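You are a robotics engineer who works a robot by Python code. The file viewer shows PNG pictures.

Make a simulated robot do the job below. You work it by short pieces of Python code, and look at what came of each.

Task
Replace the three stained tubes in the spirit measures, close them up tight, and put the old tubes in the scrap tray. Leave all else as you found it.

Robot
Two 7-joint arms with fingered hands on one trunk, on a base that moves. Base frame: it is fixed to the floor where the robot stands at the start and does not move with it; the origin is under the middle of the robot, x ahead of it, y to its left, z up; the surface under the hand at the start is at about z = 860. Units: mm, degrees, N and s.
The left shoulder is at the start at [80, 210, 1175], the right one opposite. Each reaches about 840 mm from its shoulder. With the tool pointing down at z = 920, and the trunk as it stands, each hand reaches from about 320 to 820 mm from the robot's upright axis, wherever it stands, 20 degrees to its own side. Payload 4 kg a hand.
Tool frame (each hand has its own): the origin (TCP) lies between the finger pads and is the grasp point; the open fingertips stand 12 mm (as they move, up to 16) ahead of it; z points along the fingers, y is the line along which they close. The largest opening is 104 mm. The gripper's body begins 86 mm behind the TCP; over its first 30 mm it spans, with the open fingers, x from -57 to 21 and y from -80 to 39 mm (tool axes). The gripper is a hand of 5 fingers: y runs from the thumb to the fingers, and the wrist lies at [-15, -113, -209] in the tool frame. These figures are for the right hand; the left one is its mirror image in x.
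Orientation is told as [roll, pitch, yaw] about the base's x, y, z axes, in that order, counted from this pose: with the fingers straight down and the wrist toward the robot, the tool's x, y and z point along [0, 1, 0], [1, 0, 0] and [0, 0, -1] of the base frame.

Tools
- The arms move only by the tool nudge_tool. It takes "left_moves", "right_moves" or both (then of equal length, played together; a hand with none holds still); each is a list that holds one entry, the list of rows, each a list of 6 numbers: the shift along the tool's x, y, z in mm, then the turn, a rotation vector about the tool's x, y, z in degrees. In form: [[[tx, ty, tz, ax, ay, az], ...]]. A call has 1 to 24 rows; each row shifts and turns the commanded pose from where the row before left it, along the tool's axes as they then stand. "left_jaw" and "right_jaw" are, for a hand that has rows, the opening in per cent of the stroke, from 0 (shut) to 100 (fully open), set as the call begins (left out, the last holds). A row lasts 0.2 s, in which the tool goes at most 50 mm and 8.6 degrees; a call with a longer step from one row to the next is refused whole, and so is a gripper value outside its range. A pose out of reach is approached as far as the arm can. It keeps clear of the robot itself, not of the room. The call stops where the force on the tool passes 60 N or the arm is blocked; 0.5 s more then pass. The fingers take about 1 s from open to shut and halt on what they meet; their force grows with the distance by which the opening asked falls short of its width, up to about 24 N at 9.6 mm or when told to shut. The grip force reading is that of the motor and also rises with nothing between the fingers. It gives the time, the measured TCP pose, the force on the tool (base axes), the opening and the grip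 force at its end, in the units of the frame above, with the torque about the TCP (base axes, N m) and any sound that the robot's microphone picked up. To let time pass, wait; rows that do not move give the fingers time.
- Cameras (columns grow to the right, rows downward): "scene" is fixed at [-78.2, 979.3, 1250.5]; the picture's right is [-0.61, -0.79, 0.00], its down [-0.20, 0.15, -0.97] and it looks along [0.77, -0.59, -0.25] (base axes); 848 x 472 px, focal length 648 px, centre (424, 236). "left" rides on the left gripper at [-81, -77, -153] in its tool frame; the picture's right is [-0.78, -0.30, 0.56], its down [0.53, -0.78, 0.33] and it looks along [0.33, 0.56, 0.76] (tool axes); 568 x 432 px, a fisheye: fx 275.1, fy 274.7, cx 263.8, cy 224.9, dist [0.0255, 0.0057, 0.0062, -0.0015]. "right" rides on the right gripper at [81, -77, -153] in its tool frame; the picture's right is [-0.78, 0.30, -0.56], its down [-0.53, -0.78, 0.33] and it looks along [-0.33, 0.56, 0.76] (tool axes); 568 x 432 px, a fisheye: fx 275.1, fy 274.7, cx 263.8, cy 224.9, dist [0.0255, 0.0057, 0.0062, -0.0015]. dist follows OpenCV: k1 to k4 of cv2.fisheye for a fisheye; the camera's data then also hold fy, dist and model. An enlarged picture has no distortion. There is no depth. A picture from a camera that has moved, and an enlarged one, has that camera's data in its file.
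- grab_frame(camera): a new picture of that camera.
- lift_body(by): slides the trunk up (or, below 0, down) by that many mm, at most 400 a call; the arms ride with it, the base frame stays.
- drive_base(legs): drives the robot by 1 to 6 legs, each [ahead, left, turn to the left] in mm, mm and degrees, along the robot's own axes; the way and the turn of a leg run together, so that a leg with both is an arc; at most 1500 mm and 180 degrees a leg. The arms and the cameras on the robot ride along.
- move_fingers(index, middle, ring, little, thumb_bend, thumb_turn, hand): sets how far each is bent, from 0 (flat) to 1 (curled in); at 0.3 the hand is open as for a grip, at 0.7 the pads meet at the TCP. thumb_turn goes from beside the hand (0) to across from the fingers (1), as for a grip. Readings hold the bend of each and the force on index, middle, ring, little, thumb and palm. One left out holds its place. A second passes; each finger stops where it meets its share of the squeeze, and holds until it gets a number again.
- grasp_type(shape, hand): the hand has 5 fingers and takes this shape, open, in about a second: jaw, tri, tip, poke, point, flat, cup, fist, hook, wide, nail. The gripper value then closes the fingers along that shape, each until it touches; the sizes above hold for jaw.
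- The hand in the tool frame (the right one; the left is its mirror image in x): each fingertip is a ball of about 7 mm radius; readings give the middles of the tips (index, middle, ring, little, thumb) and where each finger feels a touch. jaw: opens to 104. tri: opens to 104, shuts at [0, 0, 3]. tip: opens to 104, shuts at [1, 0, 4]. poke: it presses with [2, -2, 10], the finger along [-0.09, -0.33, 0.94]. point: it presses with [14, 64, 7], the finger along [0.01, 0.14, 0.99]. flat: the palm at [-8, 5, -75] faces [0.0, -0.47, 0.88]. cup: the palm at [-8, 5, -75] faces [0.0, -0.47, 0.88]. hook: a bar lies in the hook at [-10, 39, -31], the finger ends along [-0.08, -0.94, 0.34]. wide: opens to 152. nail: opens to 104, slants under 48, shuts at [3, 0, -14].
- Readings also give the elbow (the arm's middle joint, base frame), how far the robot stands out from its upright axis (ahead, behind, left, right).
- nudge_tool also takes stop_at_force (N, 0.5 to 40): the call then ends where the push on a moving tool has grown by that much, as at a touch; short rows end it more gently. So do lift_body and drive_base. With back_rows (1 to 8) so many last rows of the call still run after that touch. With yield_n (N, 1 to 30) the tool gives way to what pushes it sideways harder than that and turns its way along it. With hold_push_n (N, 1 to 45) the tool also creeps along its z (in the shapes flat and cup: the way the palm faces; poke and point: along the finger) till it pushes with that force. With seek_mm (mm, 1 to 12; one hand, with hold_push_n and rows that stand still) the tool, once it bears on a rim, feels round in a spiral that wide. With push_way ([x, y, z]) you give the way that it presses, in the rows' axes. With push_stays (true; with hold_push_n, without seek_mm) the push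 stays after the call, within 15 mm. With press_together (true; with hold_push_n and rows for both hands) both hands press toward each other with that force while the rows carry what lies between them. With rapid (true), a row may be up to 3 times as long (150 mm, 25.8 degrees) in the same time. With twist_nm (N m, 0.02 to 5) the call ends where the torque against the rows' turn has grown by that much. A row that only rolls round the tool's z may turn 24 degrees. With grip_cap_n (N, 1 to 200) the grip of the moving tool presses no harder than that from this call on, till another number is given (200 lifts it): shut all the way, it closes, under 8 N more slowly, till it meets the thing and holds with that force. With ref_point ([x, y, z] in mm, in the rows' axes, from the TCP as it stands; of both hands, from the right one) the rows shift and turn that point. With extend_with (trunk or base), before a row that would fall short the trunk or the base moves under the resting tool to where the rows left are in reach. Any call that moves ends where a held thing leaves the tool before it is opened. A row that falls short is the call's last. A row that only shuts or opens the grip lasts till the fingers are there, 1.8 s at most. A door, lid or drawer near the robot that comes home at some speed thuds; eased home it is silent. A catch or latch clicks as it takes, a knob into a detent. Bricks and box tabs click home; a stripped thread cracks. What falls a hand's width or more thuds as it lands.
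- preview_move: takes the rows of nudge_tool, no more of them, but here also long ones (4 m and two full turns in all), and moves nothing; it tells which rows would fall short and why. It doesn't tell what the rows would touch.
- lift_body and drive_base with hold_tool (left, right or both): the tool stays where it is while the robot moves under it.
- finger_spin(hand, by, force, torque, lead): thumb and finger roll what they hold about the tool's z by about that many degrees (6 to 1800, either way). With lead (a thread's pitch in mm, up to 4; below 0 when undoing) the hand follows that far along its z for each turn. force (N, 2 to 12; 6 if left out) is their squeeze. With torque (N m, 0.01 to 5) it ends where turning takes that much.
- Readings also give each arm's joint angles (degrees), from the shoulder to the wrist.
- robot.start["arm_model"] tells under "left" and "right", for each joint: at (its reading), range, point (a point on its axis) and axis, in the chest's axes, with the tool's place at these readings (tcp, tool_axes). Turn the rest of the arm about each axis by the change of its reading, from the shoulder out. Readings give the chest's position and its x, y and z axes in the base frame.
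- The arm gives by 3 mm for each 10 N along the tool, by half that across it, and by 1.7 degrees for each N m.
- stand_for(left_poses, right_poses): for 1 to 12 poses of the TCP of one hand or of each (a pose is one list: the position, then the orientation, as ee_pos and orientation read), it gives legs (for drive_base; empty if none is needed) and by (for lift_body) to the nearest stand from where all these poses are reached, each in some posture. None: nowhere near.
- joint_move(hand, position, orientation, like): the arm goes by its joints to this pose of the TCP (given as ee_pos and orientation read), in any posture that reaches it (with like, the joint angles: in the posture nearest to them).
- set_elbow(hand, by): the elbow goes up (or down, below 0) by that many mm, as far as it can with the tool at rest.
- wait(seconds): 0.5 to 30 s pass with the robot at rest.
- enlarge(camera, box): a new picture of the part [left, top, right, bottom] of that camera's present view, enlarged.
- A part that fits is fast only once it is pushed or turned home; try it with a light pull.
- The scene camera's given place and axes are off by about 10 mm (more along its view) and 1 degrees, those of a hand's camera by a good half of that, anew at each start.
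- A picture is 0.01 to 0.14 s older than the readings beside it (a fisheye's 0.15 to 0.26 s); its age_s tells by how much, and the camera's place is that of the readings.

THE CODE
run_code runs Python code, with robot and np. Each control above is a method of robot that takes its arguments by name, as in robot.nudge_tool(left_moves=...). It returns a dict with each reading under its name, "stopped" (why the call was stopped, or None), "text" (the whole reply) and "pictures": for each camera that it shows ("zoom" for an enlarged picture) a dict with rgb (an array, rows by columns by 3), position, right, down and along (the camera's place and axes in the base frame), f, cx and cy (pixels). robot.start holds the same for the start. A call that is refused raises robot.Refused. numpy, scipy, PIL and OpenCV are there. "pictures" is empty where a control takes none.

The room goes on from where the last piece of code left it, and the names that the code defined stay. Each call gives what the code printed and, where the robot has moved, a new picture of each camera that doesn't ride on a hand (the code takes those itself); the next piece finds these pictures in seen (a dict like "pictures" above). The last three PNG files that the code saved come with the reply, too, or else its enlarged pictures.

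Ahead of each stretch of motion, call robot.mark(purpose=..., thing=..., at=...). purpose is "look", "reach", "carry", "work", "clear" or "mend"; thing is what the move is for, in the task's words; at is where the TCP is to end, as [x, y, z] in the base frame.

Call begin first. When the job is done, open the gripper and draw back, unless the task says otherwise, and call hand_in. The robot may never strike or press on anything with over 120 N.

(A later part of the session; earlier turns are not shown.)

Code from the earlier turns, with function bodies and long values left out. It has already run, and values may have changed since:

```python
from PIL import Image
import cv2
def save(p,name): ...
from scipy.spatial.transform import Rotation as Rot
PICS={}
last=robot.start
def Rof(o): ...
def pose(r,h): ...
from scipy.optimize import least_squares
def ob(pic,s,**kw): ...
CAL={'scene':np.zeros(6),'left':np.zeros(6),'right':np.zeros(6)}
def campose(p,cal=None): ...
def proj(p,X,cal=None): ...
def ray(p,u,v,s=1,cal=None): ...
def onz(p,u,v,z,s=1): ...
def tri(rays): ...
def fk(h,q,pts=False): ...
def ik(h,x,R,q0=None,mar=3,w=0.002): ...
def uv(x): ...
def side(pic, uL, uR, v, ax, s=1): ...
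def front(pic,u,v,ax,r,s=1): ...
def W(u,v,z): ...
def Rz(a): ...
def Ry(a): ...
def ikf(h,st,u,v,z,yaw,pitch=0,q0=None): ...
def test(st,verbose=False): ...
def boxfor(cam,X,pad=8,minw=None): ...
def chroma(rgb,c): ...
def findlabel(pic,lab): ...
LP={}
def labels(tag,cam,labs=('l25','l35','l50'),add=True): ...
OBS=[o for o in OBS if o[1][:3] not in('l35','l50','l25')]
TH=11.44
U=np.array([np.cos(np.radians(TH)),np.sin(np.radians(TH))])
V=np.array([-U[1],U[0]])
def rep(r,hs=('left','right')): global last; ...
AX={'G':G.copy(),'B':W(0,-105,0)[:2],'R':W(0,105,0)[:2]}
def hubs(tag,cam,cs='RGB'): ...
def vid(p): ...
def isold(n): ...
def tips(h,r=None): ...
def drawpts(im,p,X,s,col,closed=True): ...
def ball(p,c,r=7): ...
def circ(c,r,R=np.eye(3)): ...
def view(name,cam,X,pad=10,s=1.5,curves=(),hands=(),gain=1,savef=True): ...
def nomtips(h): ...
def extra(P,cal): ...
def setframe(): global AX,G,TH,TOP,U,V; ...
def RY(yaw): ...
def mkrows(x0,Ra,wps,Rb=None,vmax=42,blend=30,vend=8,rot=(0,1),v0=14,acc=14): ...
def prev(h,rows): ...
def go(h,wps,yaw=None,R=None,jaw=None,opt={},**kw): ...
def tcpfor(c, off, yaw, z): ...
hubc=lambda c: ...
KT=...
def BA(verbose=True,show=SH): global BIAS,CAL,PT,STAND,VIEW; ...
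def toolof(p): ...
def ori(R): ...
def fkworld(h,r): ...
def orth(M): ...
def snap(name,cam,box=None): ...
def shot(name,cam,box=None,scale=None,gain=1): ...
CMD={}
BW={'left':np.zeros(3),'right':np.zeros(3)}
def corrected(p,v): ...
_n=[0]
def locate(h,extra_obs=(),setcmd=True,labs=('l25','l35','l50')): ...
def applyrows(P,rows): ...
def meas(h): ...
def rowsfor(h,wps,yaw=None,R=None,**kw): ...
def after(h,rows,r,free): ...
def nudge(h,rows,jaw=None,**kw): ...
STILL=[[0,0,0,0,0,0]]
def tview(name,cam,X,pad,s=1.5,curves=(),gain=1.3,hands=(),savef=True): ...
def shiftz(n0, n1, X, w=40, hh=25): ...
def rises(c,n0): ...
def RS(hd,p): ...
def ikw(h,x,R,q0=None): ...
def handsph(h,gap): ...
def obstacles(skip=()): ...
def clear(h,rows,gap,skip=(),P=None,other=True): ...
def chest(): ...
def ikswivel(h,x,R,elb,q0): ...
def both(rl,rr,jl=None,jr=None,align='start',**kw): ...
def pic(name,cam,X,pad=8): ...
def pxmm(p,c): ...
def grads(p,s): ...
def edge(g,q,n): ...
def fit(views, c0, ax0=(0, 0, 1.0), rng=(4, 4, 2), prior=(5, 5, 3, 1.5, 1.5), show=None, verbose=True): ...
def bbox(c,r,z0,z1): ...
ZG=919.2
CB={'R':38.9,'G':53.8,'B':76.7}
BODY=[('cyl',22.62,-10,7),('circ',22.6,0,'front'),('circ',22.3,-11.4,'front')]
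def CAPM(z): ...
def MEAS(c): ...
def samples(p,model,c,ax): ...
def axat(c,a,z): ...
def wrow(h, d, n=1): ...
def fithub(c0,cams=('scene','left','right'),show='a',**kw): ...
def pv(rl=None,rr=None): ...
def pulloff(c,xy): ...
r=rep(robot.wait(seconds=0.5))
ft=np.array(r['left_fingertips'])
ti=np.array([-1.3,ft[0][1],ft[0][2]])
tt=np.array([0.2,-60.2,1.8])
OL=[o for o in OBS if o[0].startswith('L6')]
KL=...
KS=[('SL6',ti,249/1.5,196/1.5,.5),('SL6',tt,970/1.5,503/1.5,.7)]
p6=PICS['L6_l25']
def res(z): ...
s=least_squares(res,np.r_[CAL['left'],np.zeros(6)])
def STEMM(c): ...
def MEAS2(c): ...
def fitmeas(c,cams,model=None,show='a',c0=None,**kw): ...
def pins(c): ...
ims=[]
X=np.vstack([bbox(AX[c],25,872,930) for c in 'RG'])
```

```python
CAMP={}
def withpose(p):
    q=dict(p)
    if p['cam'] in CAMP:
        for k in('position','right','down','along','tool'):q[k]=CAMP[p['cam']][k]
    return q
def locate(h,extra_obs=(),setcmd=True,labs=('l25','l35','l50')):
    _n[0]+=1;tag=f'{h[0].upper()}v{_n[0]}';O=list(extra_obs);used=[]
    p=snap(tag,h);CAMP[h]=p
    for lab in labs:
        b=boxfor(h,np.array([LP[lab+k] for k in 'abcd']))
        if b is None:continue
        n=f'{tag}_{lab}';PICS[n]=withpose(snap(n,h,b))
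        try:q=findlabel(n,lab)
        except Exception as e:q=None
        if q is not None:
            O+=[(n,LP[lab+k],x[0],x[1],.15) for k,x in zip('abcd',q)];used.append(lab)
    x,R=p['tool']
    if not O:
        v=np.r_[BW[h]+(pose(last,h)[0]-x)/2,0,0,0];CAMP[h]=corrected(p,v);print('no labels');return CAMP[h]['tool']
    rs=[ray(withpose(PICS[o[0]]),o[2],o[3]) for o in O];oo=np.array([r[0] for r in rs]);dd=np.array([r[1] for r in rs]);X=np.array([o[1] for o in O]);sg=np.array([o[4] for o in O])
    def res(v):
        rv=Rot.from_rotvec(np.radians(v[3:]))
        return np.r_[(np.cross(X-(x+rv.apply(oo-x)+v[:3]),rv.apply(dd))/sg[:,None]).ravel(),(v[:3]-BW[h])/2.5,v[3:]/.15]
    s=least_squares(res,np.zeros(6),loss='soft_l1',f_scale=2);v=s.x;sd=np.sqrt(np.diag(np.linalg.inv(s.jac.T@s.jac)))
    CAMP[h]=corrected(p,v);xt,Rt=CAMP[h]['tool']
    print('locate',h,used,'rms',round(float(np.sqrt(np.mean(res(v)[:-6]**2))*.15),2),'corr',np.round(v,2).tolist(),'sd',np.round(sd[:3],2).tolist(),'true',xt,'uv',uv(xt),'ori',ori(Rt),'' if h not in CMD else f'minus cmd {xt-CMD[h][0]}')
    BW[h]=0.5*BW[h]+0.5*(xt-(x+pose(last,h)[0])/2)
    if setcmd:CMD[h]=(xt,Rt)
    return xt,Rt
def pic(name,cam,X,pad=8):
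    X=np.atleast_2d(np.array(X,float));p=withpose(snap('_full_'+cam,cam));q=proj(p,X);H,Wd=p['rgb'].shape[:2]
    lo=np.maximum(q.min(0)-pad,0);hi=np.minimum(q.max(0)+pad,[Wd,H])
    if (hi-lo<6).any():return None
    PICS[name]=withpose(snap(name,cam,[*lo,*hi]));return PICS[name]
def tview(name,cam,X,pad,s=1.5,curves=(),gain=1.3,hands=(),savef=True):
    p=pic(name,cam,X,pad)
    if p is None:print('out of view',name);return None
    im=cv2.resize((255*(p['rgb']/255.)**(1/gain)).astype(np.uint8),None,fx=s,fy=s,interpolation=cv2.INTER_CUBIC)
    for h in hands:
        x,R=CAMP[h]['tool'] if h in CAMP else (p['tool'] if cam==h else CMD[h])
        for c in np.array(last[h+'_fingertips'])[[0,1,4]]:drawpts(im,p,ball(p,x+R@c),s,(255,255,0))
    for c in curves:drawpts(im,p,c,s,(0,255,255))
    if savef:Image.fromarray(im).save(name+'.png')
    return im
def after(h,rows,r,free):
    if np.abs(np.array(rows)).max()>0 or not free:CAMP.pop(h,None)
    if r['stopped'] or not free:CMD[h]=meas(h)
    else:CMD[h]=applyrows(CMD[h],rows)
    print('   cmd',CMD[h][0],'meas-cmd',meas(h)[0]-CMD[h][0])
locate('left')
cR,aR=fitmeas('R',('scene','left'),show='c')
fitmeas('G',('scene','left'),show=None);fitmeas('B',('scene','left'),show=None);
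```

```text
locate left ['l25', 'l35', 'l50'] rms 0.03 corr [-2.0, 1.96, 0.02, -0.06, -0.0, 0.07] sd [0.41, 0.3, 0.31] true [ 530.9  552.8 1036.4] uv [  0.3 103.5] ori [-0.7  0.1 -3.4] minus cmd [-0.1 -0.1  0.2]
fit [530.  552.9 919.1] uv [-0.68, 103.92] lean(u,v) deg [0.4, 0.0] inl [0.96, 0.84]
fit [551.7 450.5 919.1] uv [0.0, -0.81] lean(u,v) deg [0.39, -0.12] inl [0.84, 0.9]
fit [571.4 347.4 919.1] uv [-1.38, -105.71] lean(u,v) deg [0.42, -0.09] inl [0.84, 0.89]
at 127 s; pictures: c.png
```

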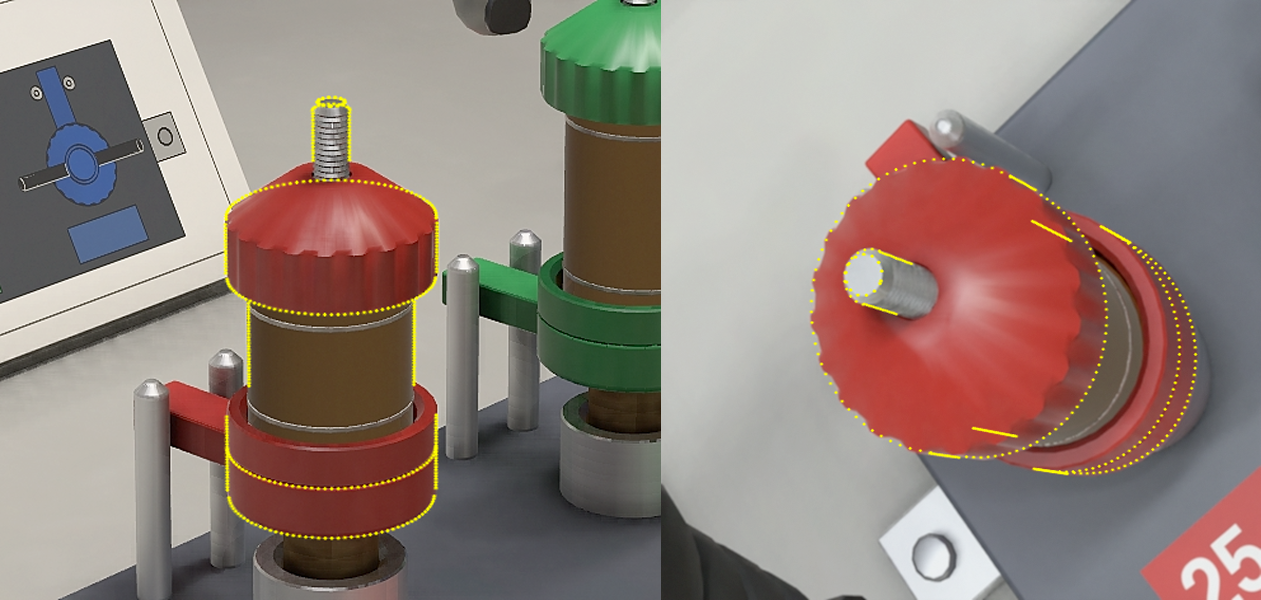

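```python
snap('capR0','scene',[375,285,425,340])
x=CMD['right'][0]
rr=STILL+wrow('right',[0,0,1.5]);P0=applyrows(CMD['right'],rr)
rr+=mkrows(P0[0],P0[1],[x+[0,0,130],W(50,-250,1070)],RY(15),blend=70,v0=8,vmax=40)+STILL
T=tcpfor(axat(cR,aR,965),(-0.4,-0.5),-15,968.2)
rl=rowsfor('left',[T+[0,0,25],T],-15,blend=20,v0=8,acc=6,vend=5,vmax=20)+STILL*2
clear('left',rl,64);clear('right',rr,44)
r=both(rl,rr,jl=62,jr=42)
xt,Rt=locate('left');print('cap axis in tool',Rt.T@(axat(cR,aR,965)-xt),r['left_fingertips'])
X=np.vstack([tips('left')[[0,4]],bbox(AX['R'],23,950,1000)])
tview('a','scene',X,6,hands=['left'],gain=1.4);tview('b','left',X,6,hands=['left'],gain=1.4);shot('c','right',scale=2);
```

```text
clear {'R': 6, 'Rstem': 23, 'Rpin': 32}
clear {'B': 36, 'tM': 34, 'bench': -6}
t 132.4 stopped: None
left [529.7 551.1 969. ] uv [ -1.3 102.2] ori [-0.1, -0.2, -3.5] F [-0.4, -0.1, -0.1] M [-0.03, -0.02, -0.03] gap 67.4 ff [0.0, 0.1, 0.0, 0.0, 0.0, 0.0] q [35.8, 13.0, -34.2, 83.1, 28.5, -62.7, -36.5]
right [ 649.4  215.1 1068.9] uv [  48.4 -251. ] ori [-0.1, -0.4, 27.2] F [0.3, -0.2, 1.3] M [0.01, -0.03, 0.03] gap 43.6 ff [0.1, 0.1, 0.0, 0.1, 0.0, 0.0] q [-57.3, 7.3, 55.8, 110.6, -5.6, -77.2, -1.4]
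  > left joints allow a turn about the tool's z of: [140.0, -190.0]
  > right joints allow a turn about the tool's z of: [190.0, -80.0]
   cmd [530.8 553.4 968.2] meas-cmd [-1.8 -0.3  0.6]
   cmd [ 650.7  216.4 1070. ] meas-cmd [-1.5 -0.2  0.2]
locate left ['l25', 'l35', 'l50'] rms 0.02 corr [-1.65, 1.7, -0.18, -0.08, -0.01, -0.01] sd [0.25, 0.18, 0.27] true [529.9 553.3 969.2] uv [ -0.7 104.3] ori [-0.1 -0.2 -3.5] minus cmd [-0.9 -0.1  1. ]
cap axis in tool [-0.3  0.4  4.2] [[-0.8, 40.6, 4.3], [9.1, -4.3, -47.3], [24.1, -6.9, -55.7], [35.6, -8.1, -61.9], [0.5, -39.7, 2.4]]
at 132 s; pictures: scene, a.png, b.png, c.png
```

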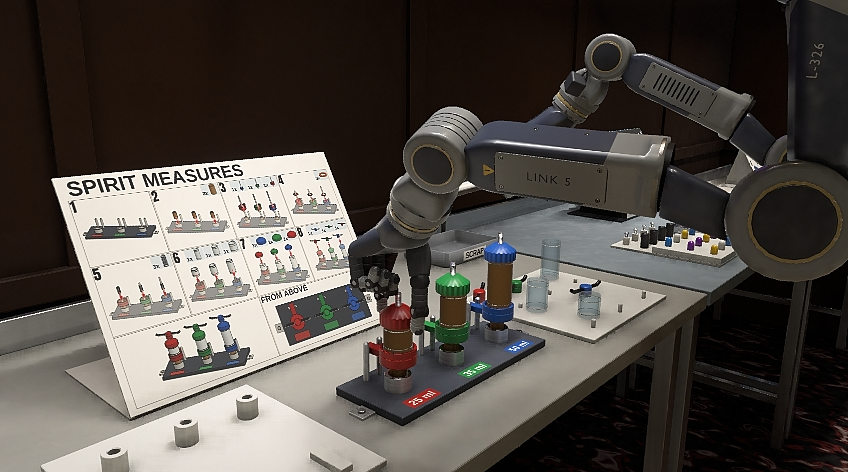

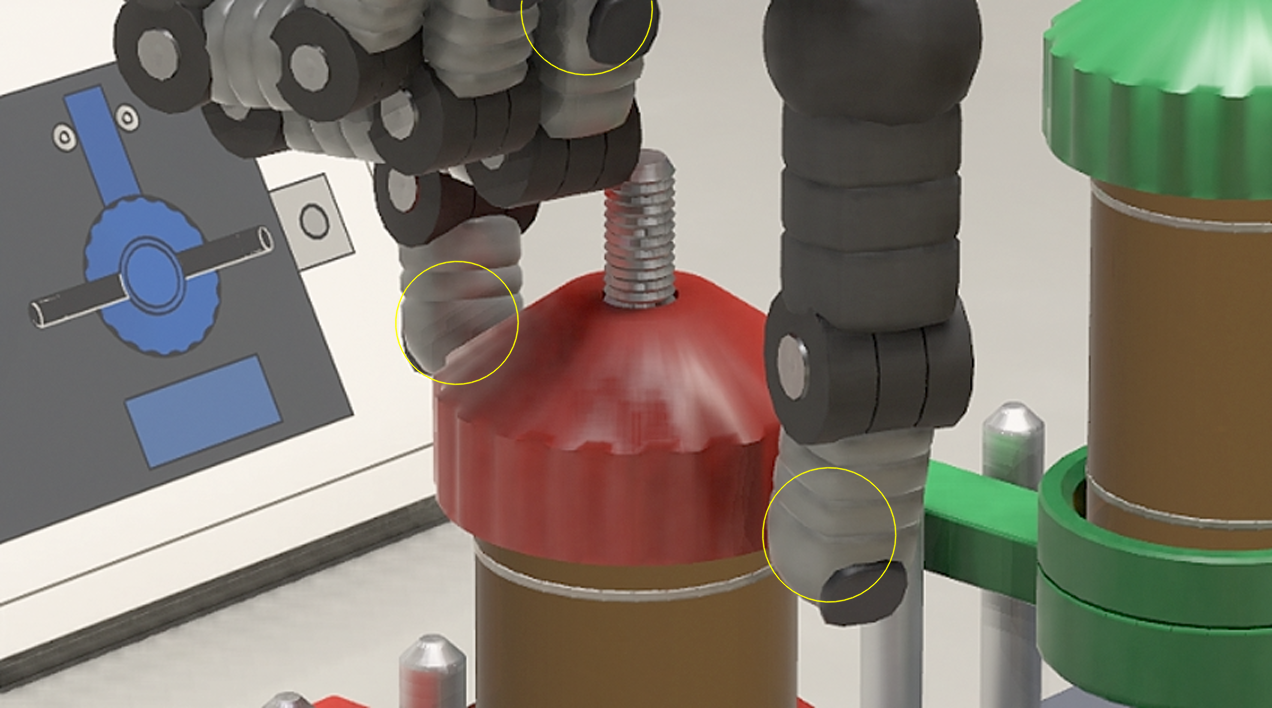

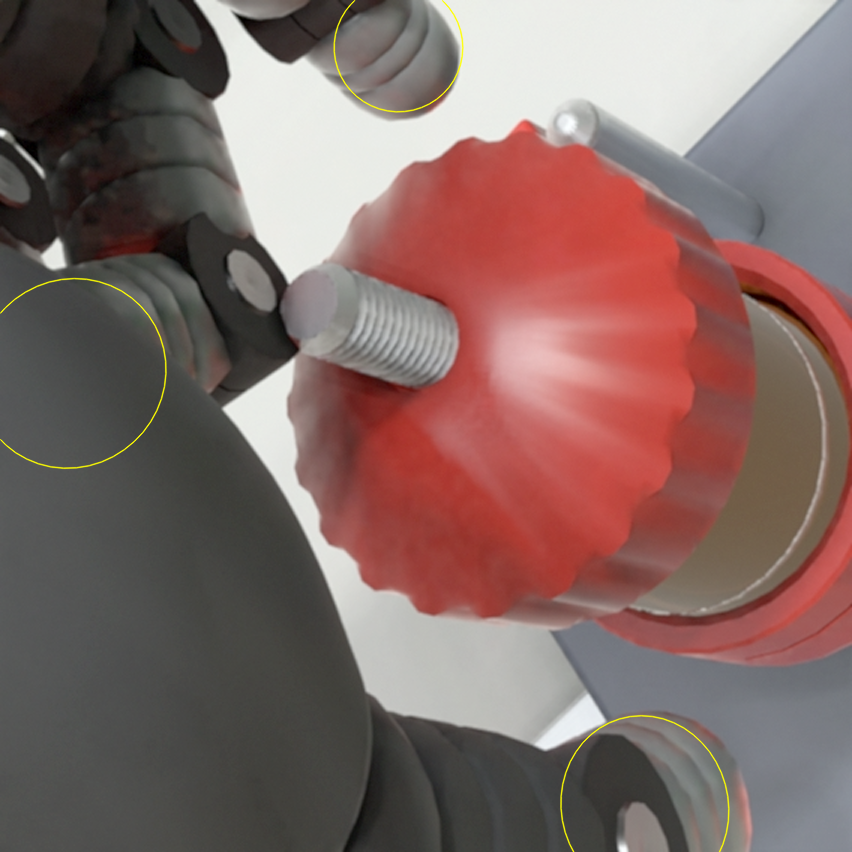

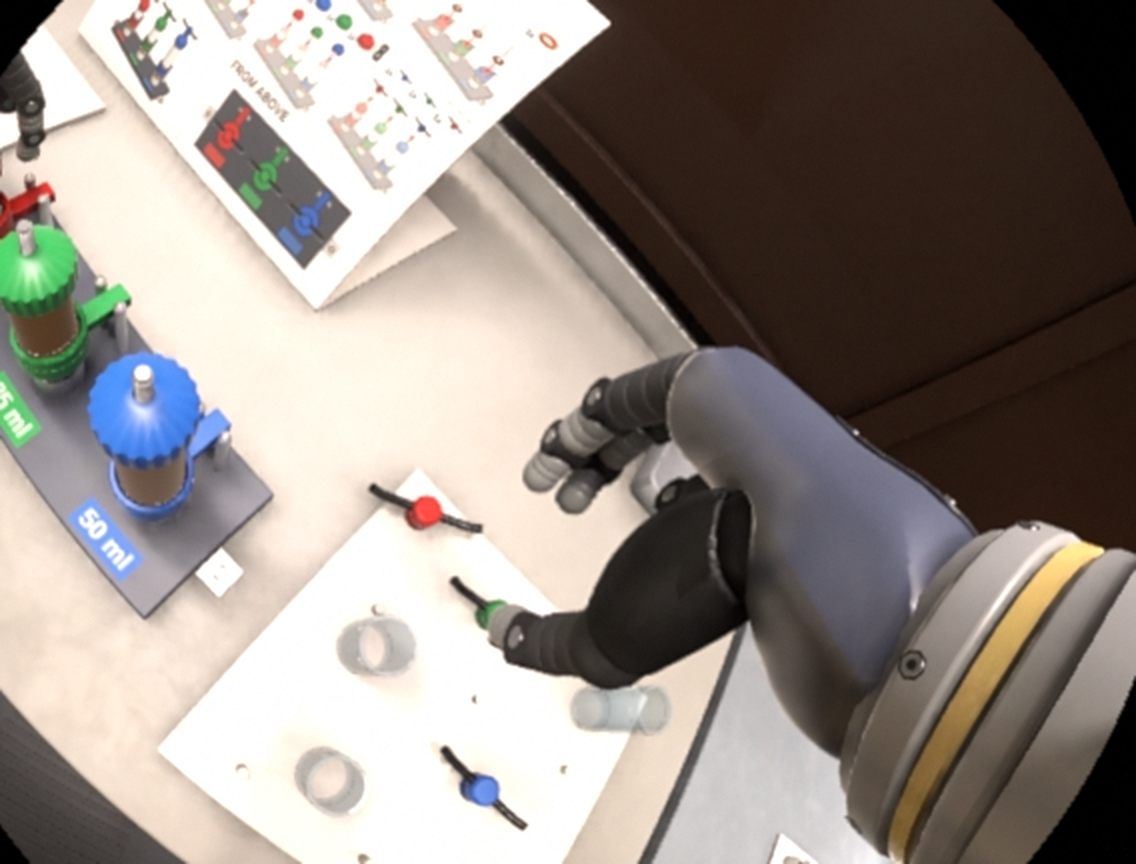

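```python
robot.mark(purpose='work',thing='cap of the 25 ml measure',at=CMD['left'][0].tolist())
def turnrows(a,n,dz=0):return [[0,0,dz/n,0,0,a/n]]*n
def brief(r,h='left'):print('   yaw',r[h+'_orientation'][2],'Mz',r[h+'_moment'][2],'F',r[h+'_ft_force'],'gap',r[h+'_finger_gap'],'ff',r[h+'_finger forces'],r['stopped'] or '',[l for l in r['text'].split('\n') if 'heard' in l])
def qnudge(h,rows,jaw=None,**kw):
    global last
    a={h+'_moves':[rows]}
    if jaw is not None:a[h+'_jaw']=float(jaw)
    r=robot.nudge_tool(**a,**kw);last=r;CAMP.pop(h,None)
    CMD[h]=meas(h) if (r['stopped'] or 'hold_push_n' in kw) else applyrows(CMD[h],rows)
    brief(r,h);return r
r=nudge('left',STILL*2,jaw=0);print(r['left_fingertips'])
ims=[snap('c0','scene',[375,285,425,385])['rgb']]
for k in range(4):
    r=qnudge('left',turnrows(-6,2),twist_nm=0.6)
    ims.append(snap(f'c{k+1}','scene',[375,285,425,385])['rgb'])
    if r['stopped']:break
Image.fromarray(np.hstack([i[:,250:600] for i in ims])).save('a.png')
```

```text
t 134.7 stopped: None
left [529.8 551.5 968.8] uv [ -1.1 102.5] ori [-0.1, -0.2, -3.4] F [0.5, 1.2, -0.5] M [0.03, -0.02, 0.02] gap 34.7 ff [22.2, 0.0, 0.0, 0.0, 22.3, 0.0] q [35.8, 13.0, -34.2, 83.2, 28.4, -62.7, -36.5]
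  > left joints allow a turn about the tool's z of: [140.0, -190.0]
   cmd [529.9 553.3 969.2] meas-cmd [-0.8  0.1 -0.5]
[[0.5, 25.2, 4.6], [8.7, -3.9, -54.7], [25.1, -7.0, -62.2], [35.9, -6.3, -67.5], [0.6, -28.1, 2.3]]
   yaw 2.6 Mz 0.0 F [0.8, 0.1, -0.6] gap 35.0 ff [21.7, 0.0, 0.0, 0.1, 22.0, 0.0]  []
   yaw 8.1 Mz -0.17 F [-0.7, -1.0, -0.3] gap 34.5 ff [21.8, 0.0, 0.0, 0.0, 22.0, 0.1]  []
   yaw 13.9 Mz -0.28 F [1.3, -0.3, -0.3] gap 34.1 ff [24.0, 0.0, 0.0, 0.0, 22.7, 0.0]  []
   yaw 20.1 Mz -0.3 F [1.4, -0.9, -0.3] gap 34.0 ff [24.1, 0.0, 0.1, 0.0, 22.8, 0.0]  []
at 139 s; pictures: scene, a.png
```

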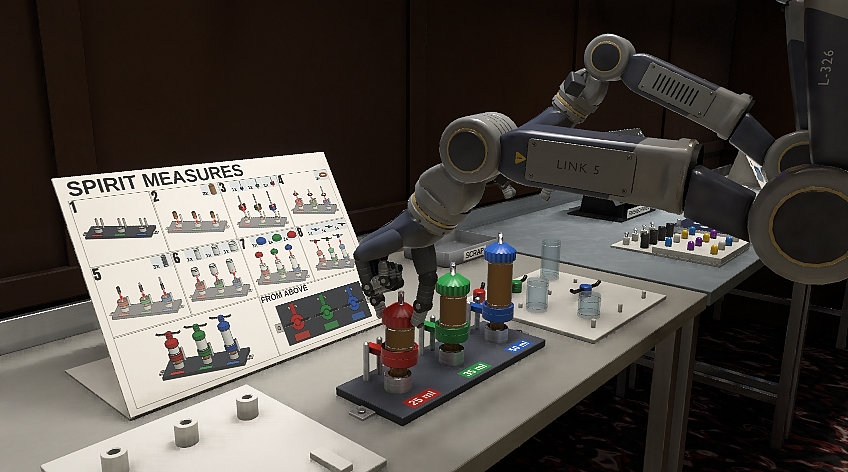

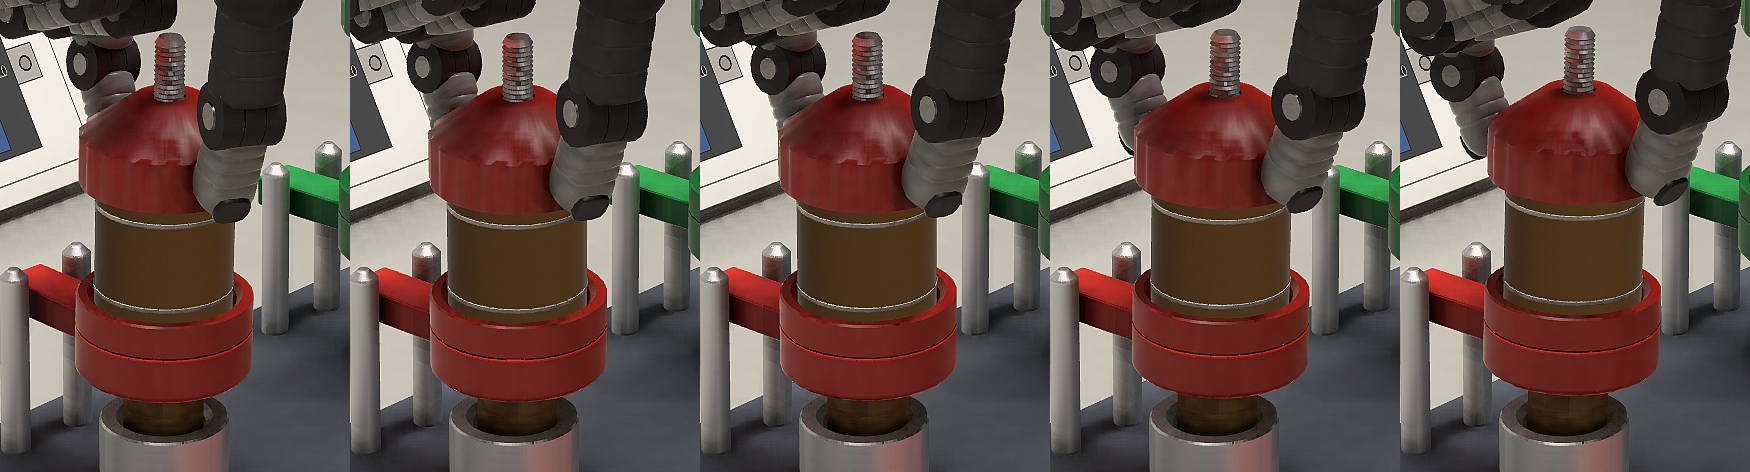

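```python
LB=[225,215,345,335]
ims=[snap('d0','left',LB)['rgb']]
for k in range(2):
    r=qnudge('left',turnrows(-15,3,-0.05)+STILL,twist_nm=0.4);print(r['left_fingertips'][0],r['left_fingertips'][4])
    ims.append(snap(f'd{k+1}','left',LB)['rgb'])
    if r['stopped']:break
Image.fromarray(np.hstack(ims)).save('a.png')
shot('b','scene',[375,285,425,385],1.5);
```

```text
yaw 35.8 Mz 0.03 F [0.9, 0.7, 1.3] gap 33.1 ff [23.5, 0.1, 0.0, 0.1, 23.1, 0.0]  []
[1.3, 25.6, 4.1] [-6.9, -27.1, 3.6]
   yaw 50.6 Mz -0.01 F [-0.5, -0.4, 1.2] gap 33.5 ff [24.5, 0.0, 0.0, 0.1, 24.4, 0.0]  []
[0.0, 24.8, 4.3] [0.5, -26.5, 2.5]
at 141 s; pictures: scene, a.png, b.png
```

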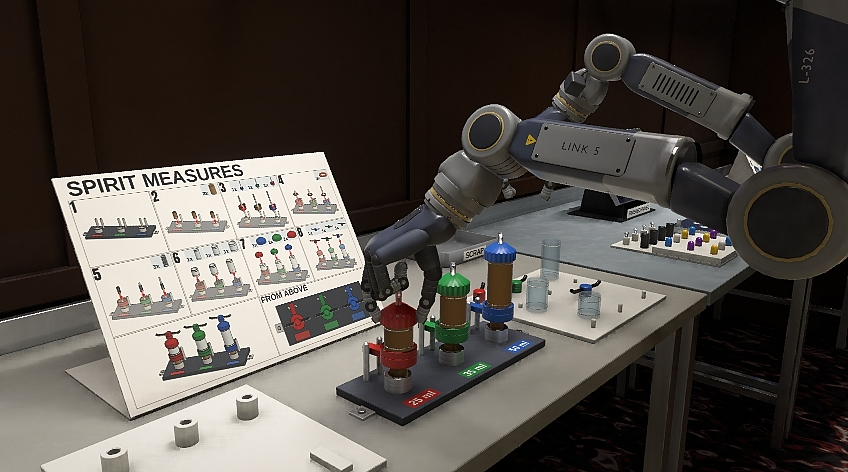

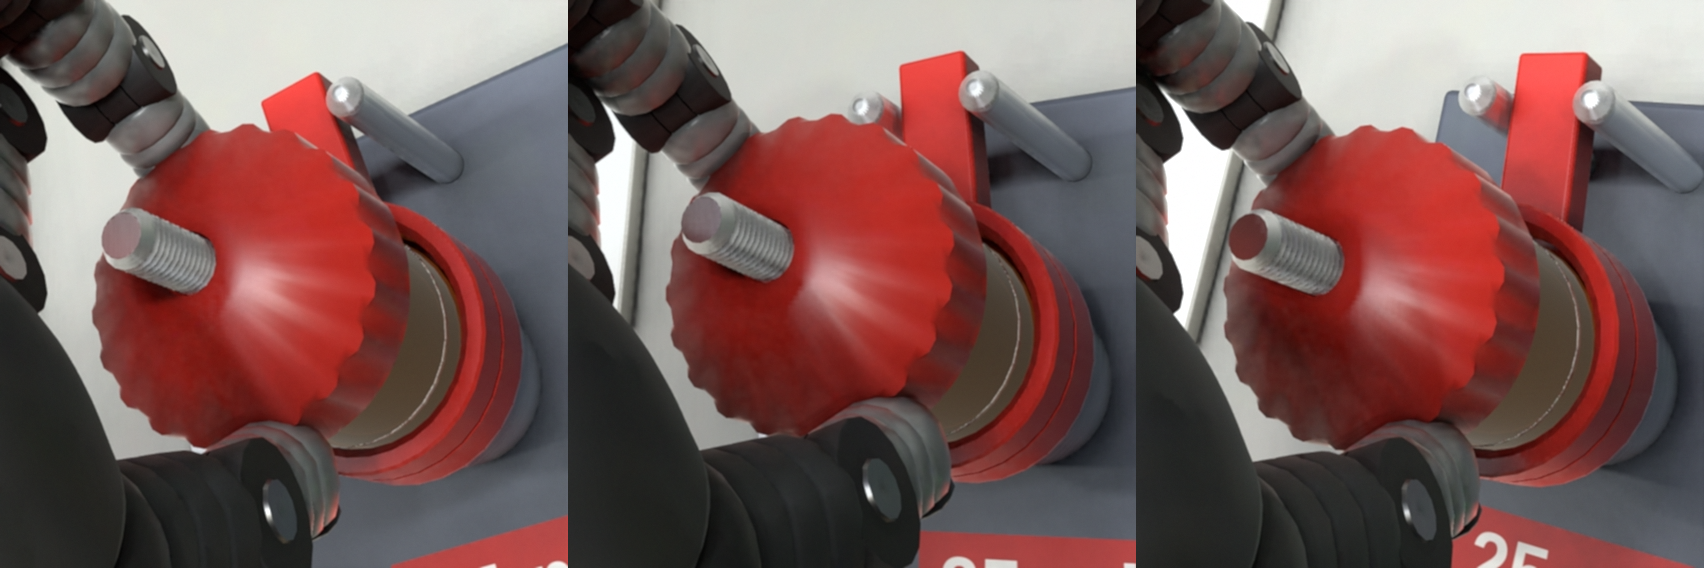

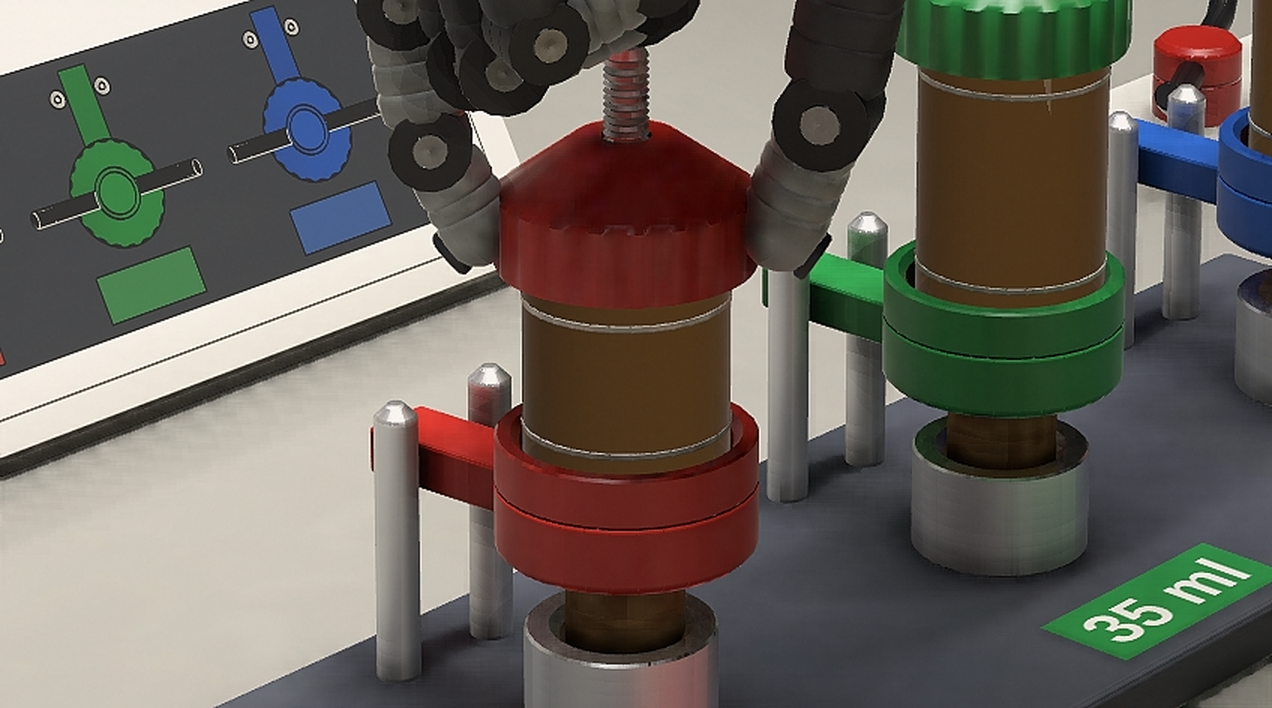

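```python
def spin(h,**kw):
    global last
    t0=last['time'];r=robot.finger_spin(hand=h,**kw);rep(r,(h,));CAMP.pop(h,None);CMD[h]=(meas(h)[0],CMD[h][1]);print('   took',round(r['time']-t0,1),'s; cmd',CMD[h][0]);return r
snap('e0','scene',[375,285,425,385])
r=spin('left',by=-360,lead=-1.25,force=6)
print({k:v for k,v in r.items() if not k.startswith(('left_','right_','pictures','text'))})
snap('e1','scene',[375,285,425,385])
print('cap',shiftz('e0','e1',[*(AX['R']+[-15,14]),958],40,12),'body',shiftz('e0','e1',[*(AX['R']+[-15,14]),915],60,25))
Image.fromarray(np.hstack([PICS[n]['rgb'][:,200:650] for n in('e0','e1')])).resize((1350,708)).save('a.png')
```

```text
t 177.8 stopped: None
left [531.8 551.5 974.9] uv [  0.8 102.1] ori [-0.1, -0.3, 50.4] F [0.5, 0.0, -1.1] M [0.01, -0.01, -0.02] gap 48.0 ff [0.1, 0.1, 0.0, 0.0, 0.0, 0.1] q [8.8, 8.6, -22.0, 87.4, -20.4, -65.8, 41.2]
  > fingers rolled: -360.0
  > strokes: 4
   took 36.9 s; cmd [531.1 553.4 974.8]
{'stopped': None, 'time': 177.8, 'trunk travel left (down, up)': [-810.0, 30.0], 'robot x, y, heading': [160.9, 158.2, 26.5], 'stands out': [560.0, 270.0, 284.0, 299.0], 'chest position': [165.1, 161.0, 1433.8], 'chest axes': [[0.8933, 0.4494, -0.0019], [-0.4494, 0.8933, -0.0001], [0.0016, 0.0009, 1.0]], 'fingers rolled': -360.0, 'strokes': 4}
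cap (np.float64(0.2), np.float64(-1.32), 0.92) body (np.float64(0.2), np.float64(-1.15), 0.88)
at 178 s; pictures: scene, a.png
```

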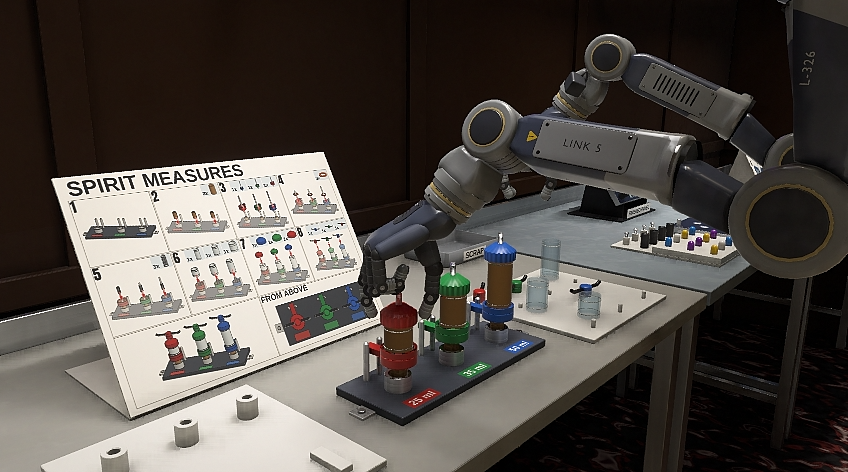

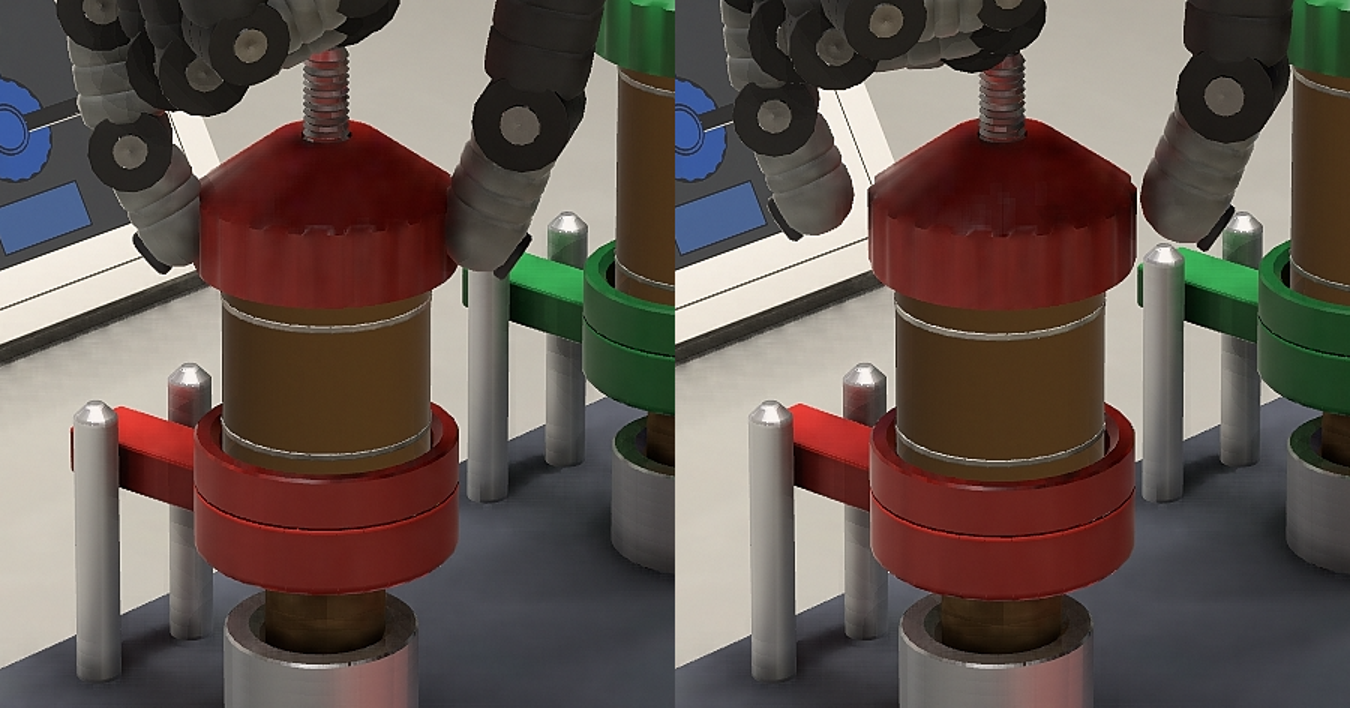

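```python
CAPO=[('cyl',22.55,1,12),('circ',22.3,0,'front'),('circ',22.3,0,'front'),('circ',22.4,13.6,'back')]
def BS(c):return BODY+STEMM(c)
def state(c,cams=('scene','left'),dz=None,show='a',c0=None):
    X=bbox(AX[c],26,905,ZG+CB[c]+44);ps=[pic('m'+k,k,X) for k in cams]
    cb,ab=fit([(p,BS(c)) for p in ps],[*AX[c],ZG] if c0 is None else c0,rng=(4,4,2),prior=(5,5,2,1.5,1.5),show=show)
    cc,ac=fit([(p,CAPO) for p in ps],cb+ab*(CB[c]+(dz or 0)),ab,rng=(.5,.5,3),prior=(.3,.3,5,1,1),show='b' if show else None,verbose=False)
    print('   cap is up by',round((cc-cb)@ab-CB[c],2),'cap bottom',cc)
    return cb,ab,cc,ac
xt,Rt=locate('left');cb,ab,cc,ac=state('R',dz=1.2)
print('cap mid in tool',Rt.T@(cc+7*ac-xt))
for a0,a1 in((91,-240),(81,-230)):
    n=lambda a:int(np.ceil(abs(a)/22))
    rows=turnrows(-a0,n(a0))+turnrows(-a1,n(a1));clear('left',rows,56,skip='R');pv(rows)
```

```text
locate left ['l25'] rms 1.0 corr [-2.13, -0.33, 8.26, 0.08, 0.05, 0.01] sd [0.36, 0.43, 1.03] true [532.1 551.4 982.4] uv [  1.1 102. ] ori [ 0.1 -0.4 50.5] minus cmd [ 1.  -2.1  7.6]
fit [530.  552.2 918.9] uv [-0.73, 103.23] lean(u,v) deg [0.77, -0.72] inl [0.89, 0.84]
   cap is up by 1.3 cap bottom [530.8 551.5 959. ]
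cap mid in tool [ 1.  -0.7 16.3]
clear {'G': 31, 'Gstem': 39}
   preview: every row is in reach
clear {'G': 31, 'Gstem': 39}
   preview: every row is in reach
at 178 s; pictures: scene, a.png, b.png
```

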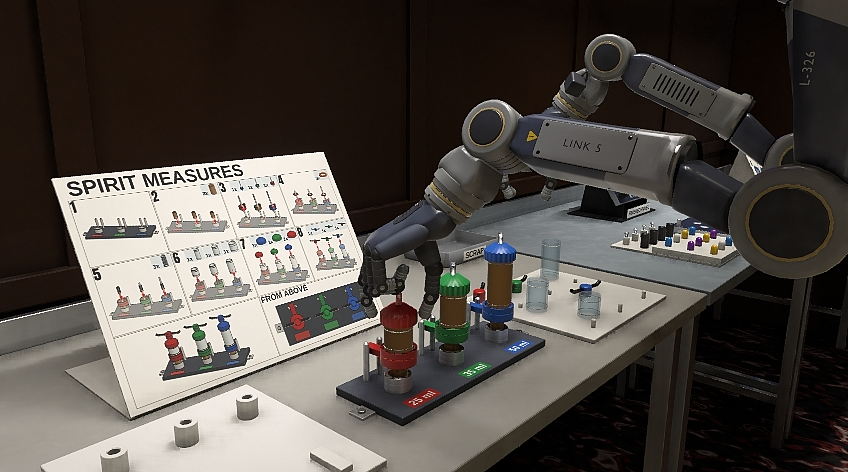

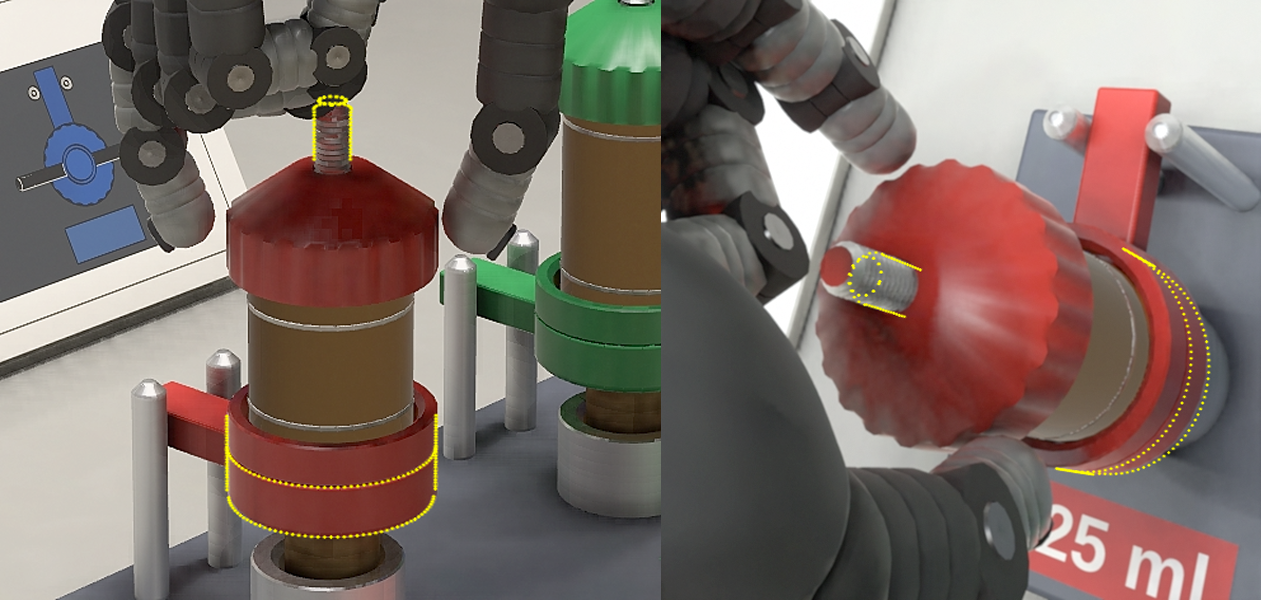

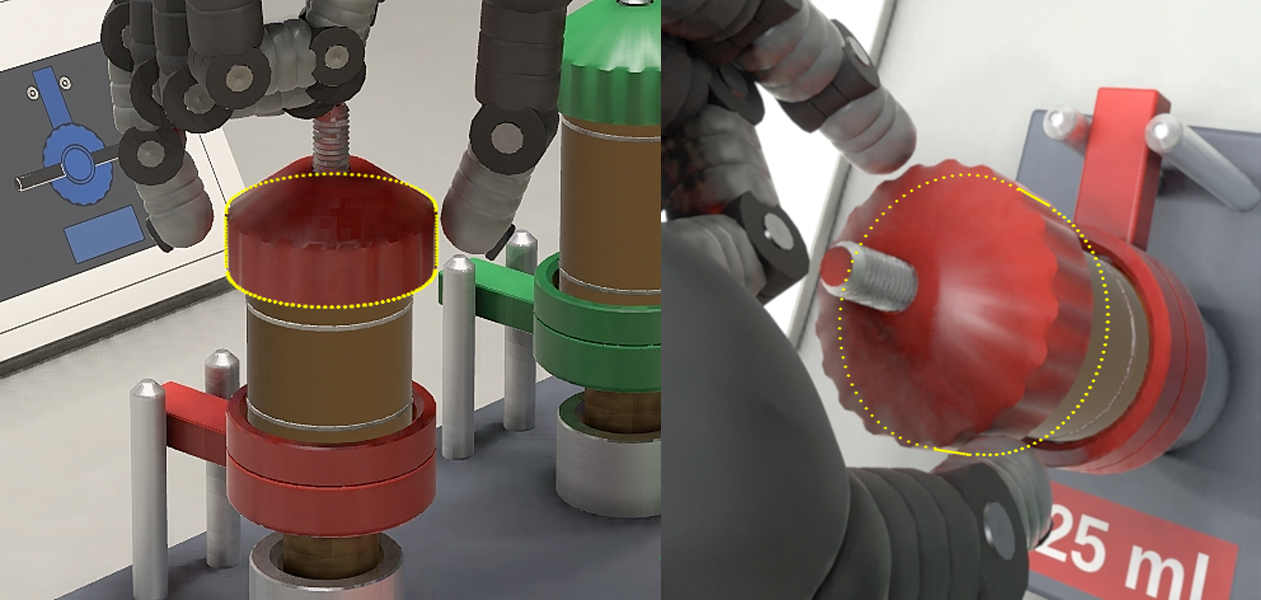

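```python
BW['left']=np.array([-0.9,1.9,-0.1]);CAMP.pop('left',None)
CMD['left']=(meas('left')[0],Rof([-0.1,-0.3,50.5]))
_loc=locate
def locate(h,extra_obs=(),setcmd=True,labs=('l25','l35','l50')):
    _n[0]+=1;tag=f'{h[0].upper()}v{_n[0]}';O={}
    p=snap(tag,h);CAMP[h]=p;x,R=p['tool']
    for lab in labs:
        b=boxfor(h,np.array([LP[lab+k] for k in 'abcd']))
        if b is None:continue
        n=f'{tag}_{lab}';PICS[n]=withpose(snap(n,h,b))
        try:q=findlabel(n,lab)
        except Exception as e:q=None
        if q is not None:O[lab]=[(n,LP[lab+k],y[0],y[1],.15) for k,y in zip('abcd',q)]
    v0=BW[h]+(pose(last,h)[0]-x)/2
    def solve(O):
        rs=[ray(withpose(PICS[o[0]]),o[2],o[3]) for o in O];oo=np.array([r[0] for r in rs]);dd=np.array([r[1] for r in rs]);X=np.array([o[1] for o in O]);sg=np.array([o[4] for o in O])
        def res(v):
            rv=Rot.from_rotvec(np.radians(v[3:]))
            return np.r_[(np.cross(X-(x+rv.apply(oo-x)+v[:3]),rv.apply(dd))/sg[:,None]).ravel(),(v[:3]-v0)/1.5,v[3:]/.15]
        s=least_squares(res,np.r_[v0,0,0,0]);return s,float(np.sqrt(np.mean(s.fun[:-6]**2))*.15)
    used=[k for k in O if solve(O[k])[1]<0.09];al=sum([O[k] for k in used],[])+list(extra_obs)
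    if not al:
        CAMP[h]=corrected(p,np.r_[v0,0,0,0]);print('locate',h,'no labels',CAMP[h]['tool'][0]);return CAMP[h]['tool']
    s,rms=solve(al);v=s.x;sd=np.sqrt(np.diag(np.linalg.inv(s.jac.T@s.jac)))
    CAMP[h]=corrected(p,v);xt,Rt=CAMP[h]['tool']
    print('locate',h,used,'rms',round(rms,2),'corr',np.round(v,2).tolist(),'sd',np.round(sd[:3],2).tolist(),'true',xt,'uv',uv(xt),'ori',ori(Rt),f'minus cmd {xt-CMD[h][0]}')
    if rms<.1:
        BW[h]=0.6*BW[h]+0.4*(xt-(x+pose(last,h)[0])/2)
        if setcmd:CMD[h]=(xt,Rt)
    return xt,Rt
def yawof(h):return (ori(CMD[h][1])[2]-TH+180)%360-180
def capup(c,guess,show=None,dep=None):
    # scene view only: height of the cap over its tight place on the stem, and lift of the body
    X=bbox(AX[c],26,905,ZG+CB[c]+44);p=pic('cu','scene',X)
    cb,ab=fit([(p,BODY+STEMM(c)[:1])],[*AX[c],ZG],rng=(3,3,3),prior=(2,2,3,1.5,1.5),verbose=False)
    cc,ac=fit([(p,CAPO[:3])],cb+ab*(CB[c]+guess),ab,rng=(.5,.5,3),prior=(.4,.4,4,1,1),verbose=False)
    up=(cc-cb)@ab-CB[c]
    if show:
        im=(255*(p['rgb']/255.)**.7).astype(np.uint8).copy()
        for q in np.vstack([samples(p,BODY,cb,ab)[0],samples(p,CAPO[:2],cc,ac)[0]]):cv2.circle(im,tuple(np.round(q*16).astype(int).tolist()),10,(255,255,0),-1,cv2.LINE_AA,4)
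        SHOW.append(im[:,250:600])
    print('   cap up',round(up,2),'body',cb);return up,cb
SHOW=[]
def flush(n='a'):
    if SHOW:Image.fromarray(np.hstack(SHOW[-5:])).save(n+'.png');SHOW.clear()
def stroke(h,a,dz=0,jaw=None,pre=None,**kw):
    # a: degrees anticlockwise seen from above; dz: mm up
    n=int(np.ceil(abs(a)/23.5));w=np.ones(n);w[-1]=.6 if n*23.9-abs(a)>10 and n>2 else 1;w=w/w.sum()
    if np.abs(w*a).max()>23.9:w=np.ones(n)/n
    rows=(pre or STILL)+[[0,0,round(-dz*f,3),0,0,round(-a*f,3)] for f in w]
    return qnudge(h,rows,jaw,**kw)
CAX=np.array([530.4,552.6])
r=qnudge('left',wrow('left',np.r_[CAX,969.7]-CMD['left'][0],2))
try:
    r=stroke('left',130-yawof('left'),1.2,jaw=0,grip_cap_n=14)
except robot.Refused as e:print('refused',e)
print(last['time'],last['left_joint angles'],last['left_fingertips'][0],last['left_fingertips'][4]);capup('R',1.7,True);flush()
```

```text
yaw 50.4 Mz -0.01 F [0.1, -0.1, -0.5] gap 48.0 ff [0.0, 0.1, 0.1, 0.0, 0.0, 0.0]  []
   yaw 141.9 Mz -0.03 F [-1.8, 1.4, 0.1] gap 36.9 ff [15.6, 0.1, 0.0, 0.0, 12.6, 0.1]  []
181.2 [-15.0, 39.8, -4.0, 44.4, -25.5, -108.6, 130.0] [-0.3, 24.1, 4.4] [0.6, -26.1, 3.0]
   cap up 1.89 body [526.4 554.2 921.9]
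at 181 s; pictures: scene, a.png
```

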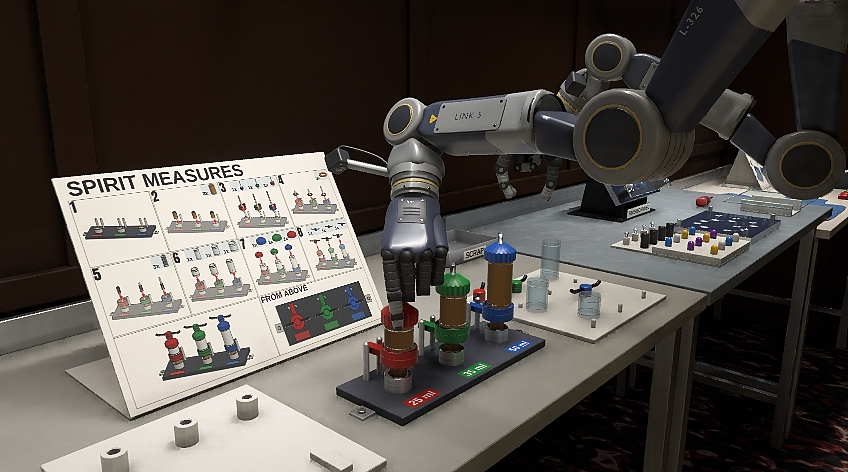

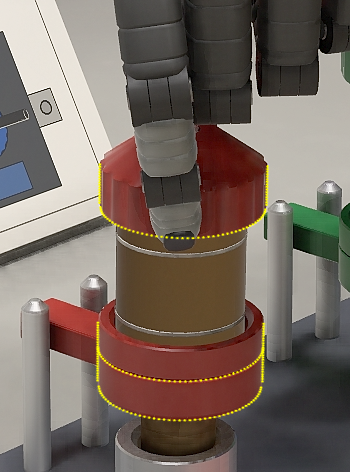

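```python
UP={'R':1.75}
def zfor(c,up):return ZG+CB[c]+up+7+3.3
def undo1(c,cax,lo=-115,hi=120,extra=0.5):
    z=zfor(c,UP[c]);d=np.r_[cax,z]-CMD['left'][0]
    stroke('left',lo-yawof('left'),d[2],jaw=52)
    a=hi-yawof('left');exp=UP[c]+a/360*1.25
    r=stroke('left',a,a/360*1.25+extra,jaw=0,grip_cap_n=14)
    up,cb=capup(c,exp,True);print('   expected',round(exp,2),'t',r['time'],'z',r['left_ee_pos'][2],r['left_joint angles'])
    UP[c]=exp;return up,exp,cb
for k in range(2):
    up,exp,cb=undo1('R',CAX)
    if abs(up-exp)>0.6 or last['stopped']:break
flush()
```

```text
yaw -103.0 Mz 0.01 F [-0.7, -0.5, -0.4] gap 54.9 ff [0.0, 0.1, 0.0, 0.0, 0.0, 0.1]  []
   yaw 131.8 Mz -0.04 F [0.7, 0.8, 2.9] gap 38.1 ff [13.3, 0.0, 0.1, 0.1, 12.4, 0.0]  []
   cap up 2.73 body [527.1 554.1 921.4]
   expected 2.57 t 188.5 z 969.4 [-15.3, 35.6, -5.4, 50.8, -28.7, -106.4, 121.2]
   yaw -103.4 Mz -0.02 F [0.1, 0.1, -0.8] gap 54.4 ff [0.0, 0.1, 0.0, 0.1, 0.0, 0.0]  []
   yaw 131.8 Mz 0.0 F [0.1, 1.5, 0.2] gap 36.4 ff [14.0, 0.0, 0.1, 0.1, 13.3, 0.0]  []
   cap up 3.32 body [526.7 553.8 921.6]
   expected 3.38 t 195.7 z 971.8 [-14.6, 35.7, -6.8, 51.1, -27.6, -106.9, 121.4]
at 196 s; pictures: scene, a.png
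```

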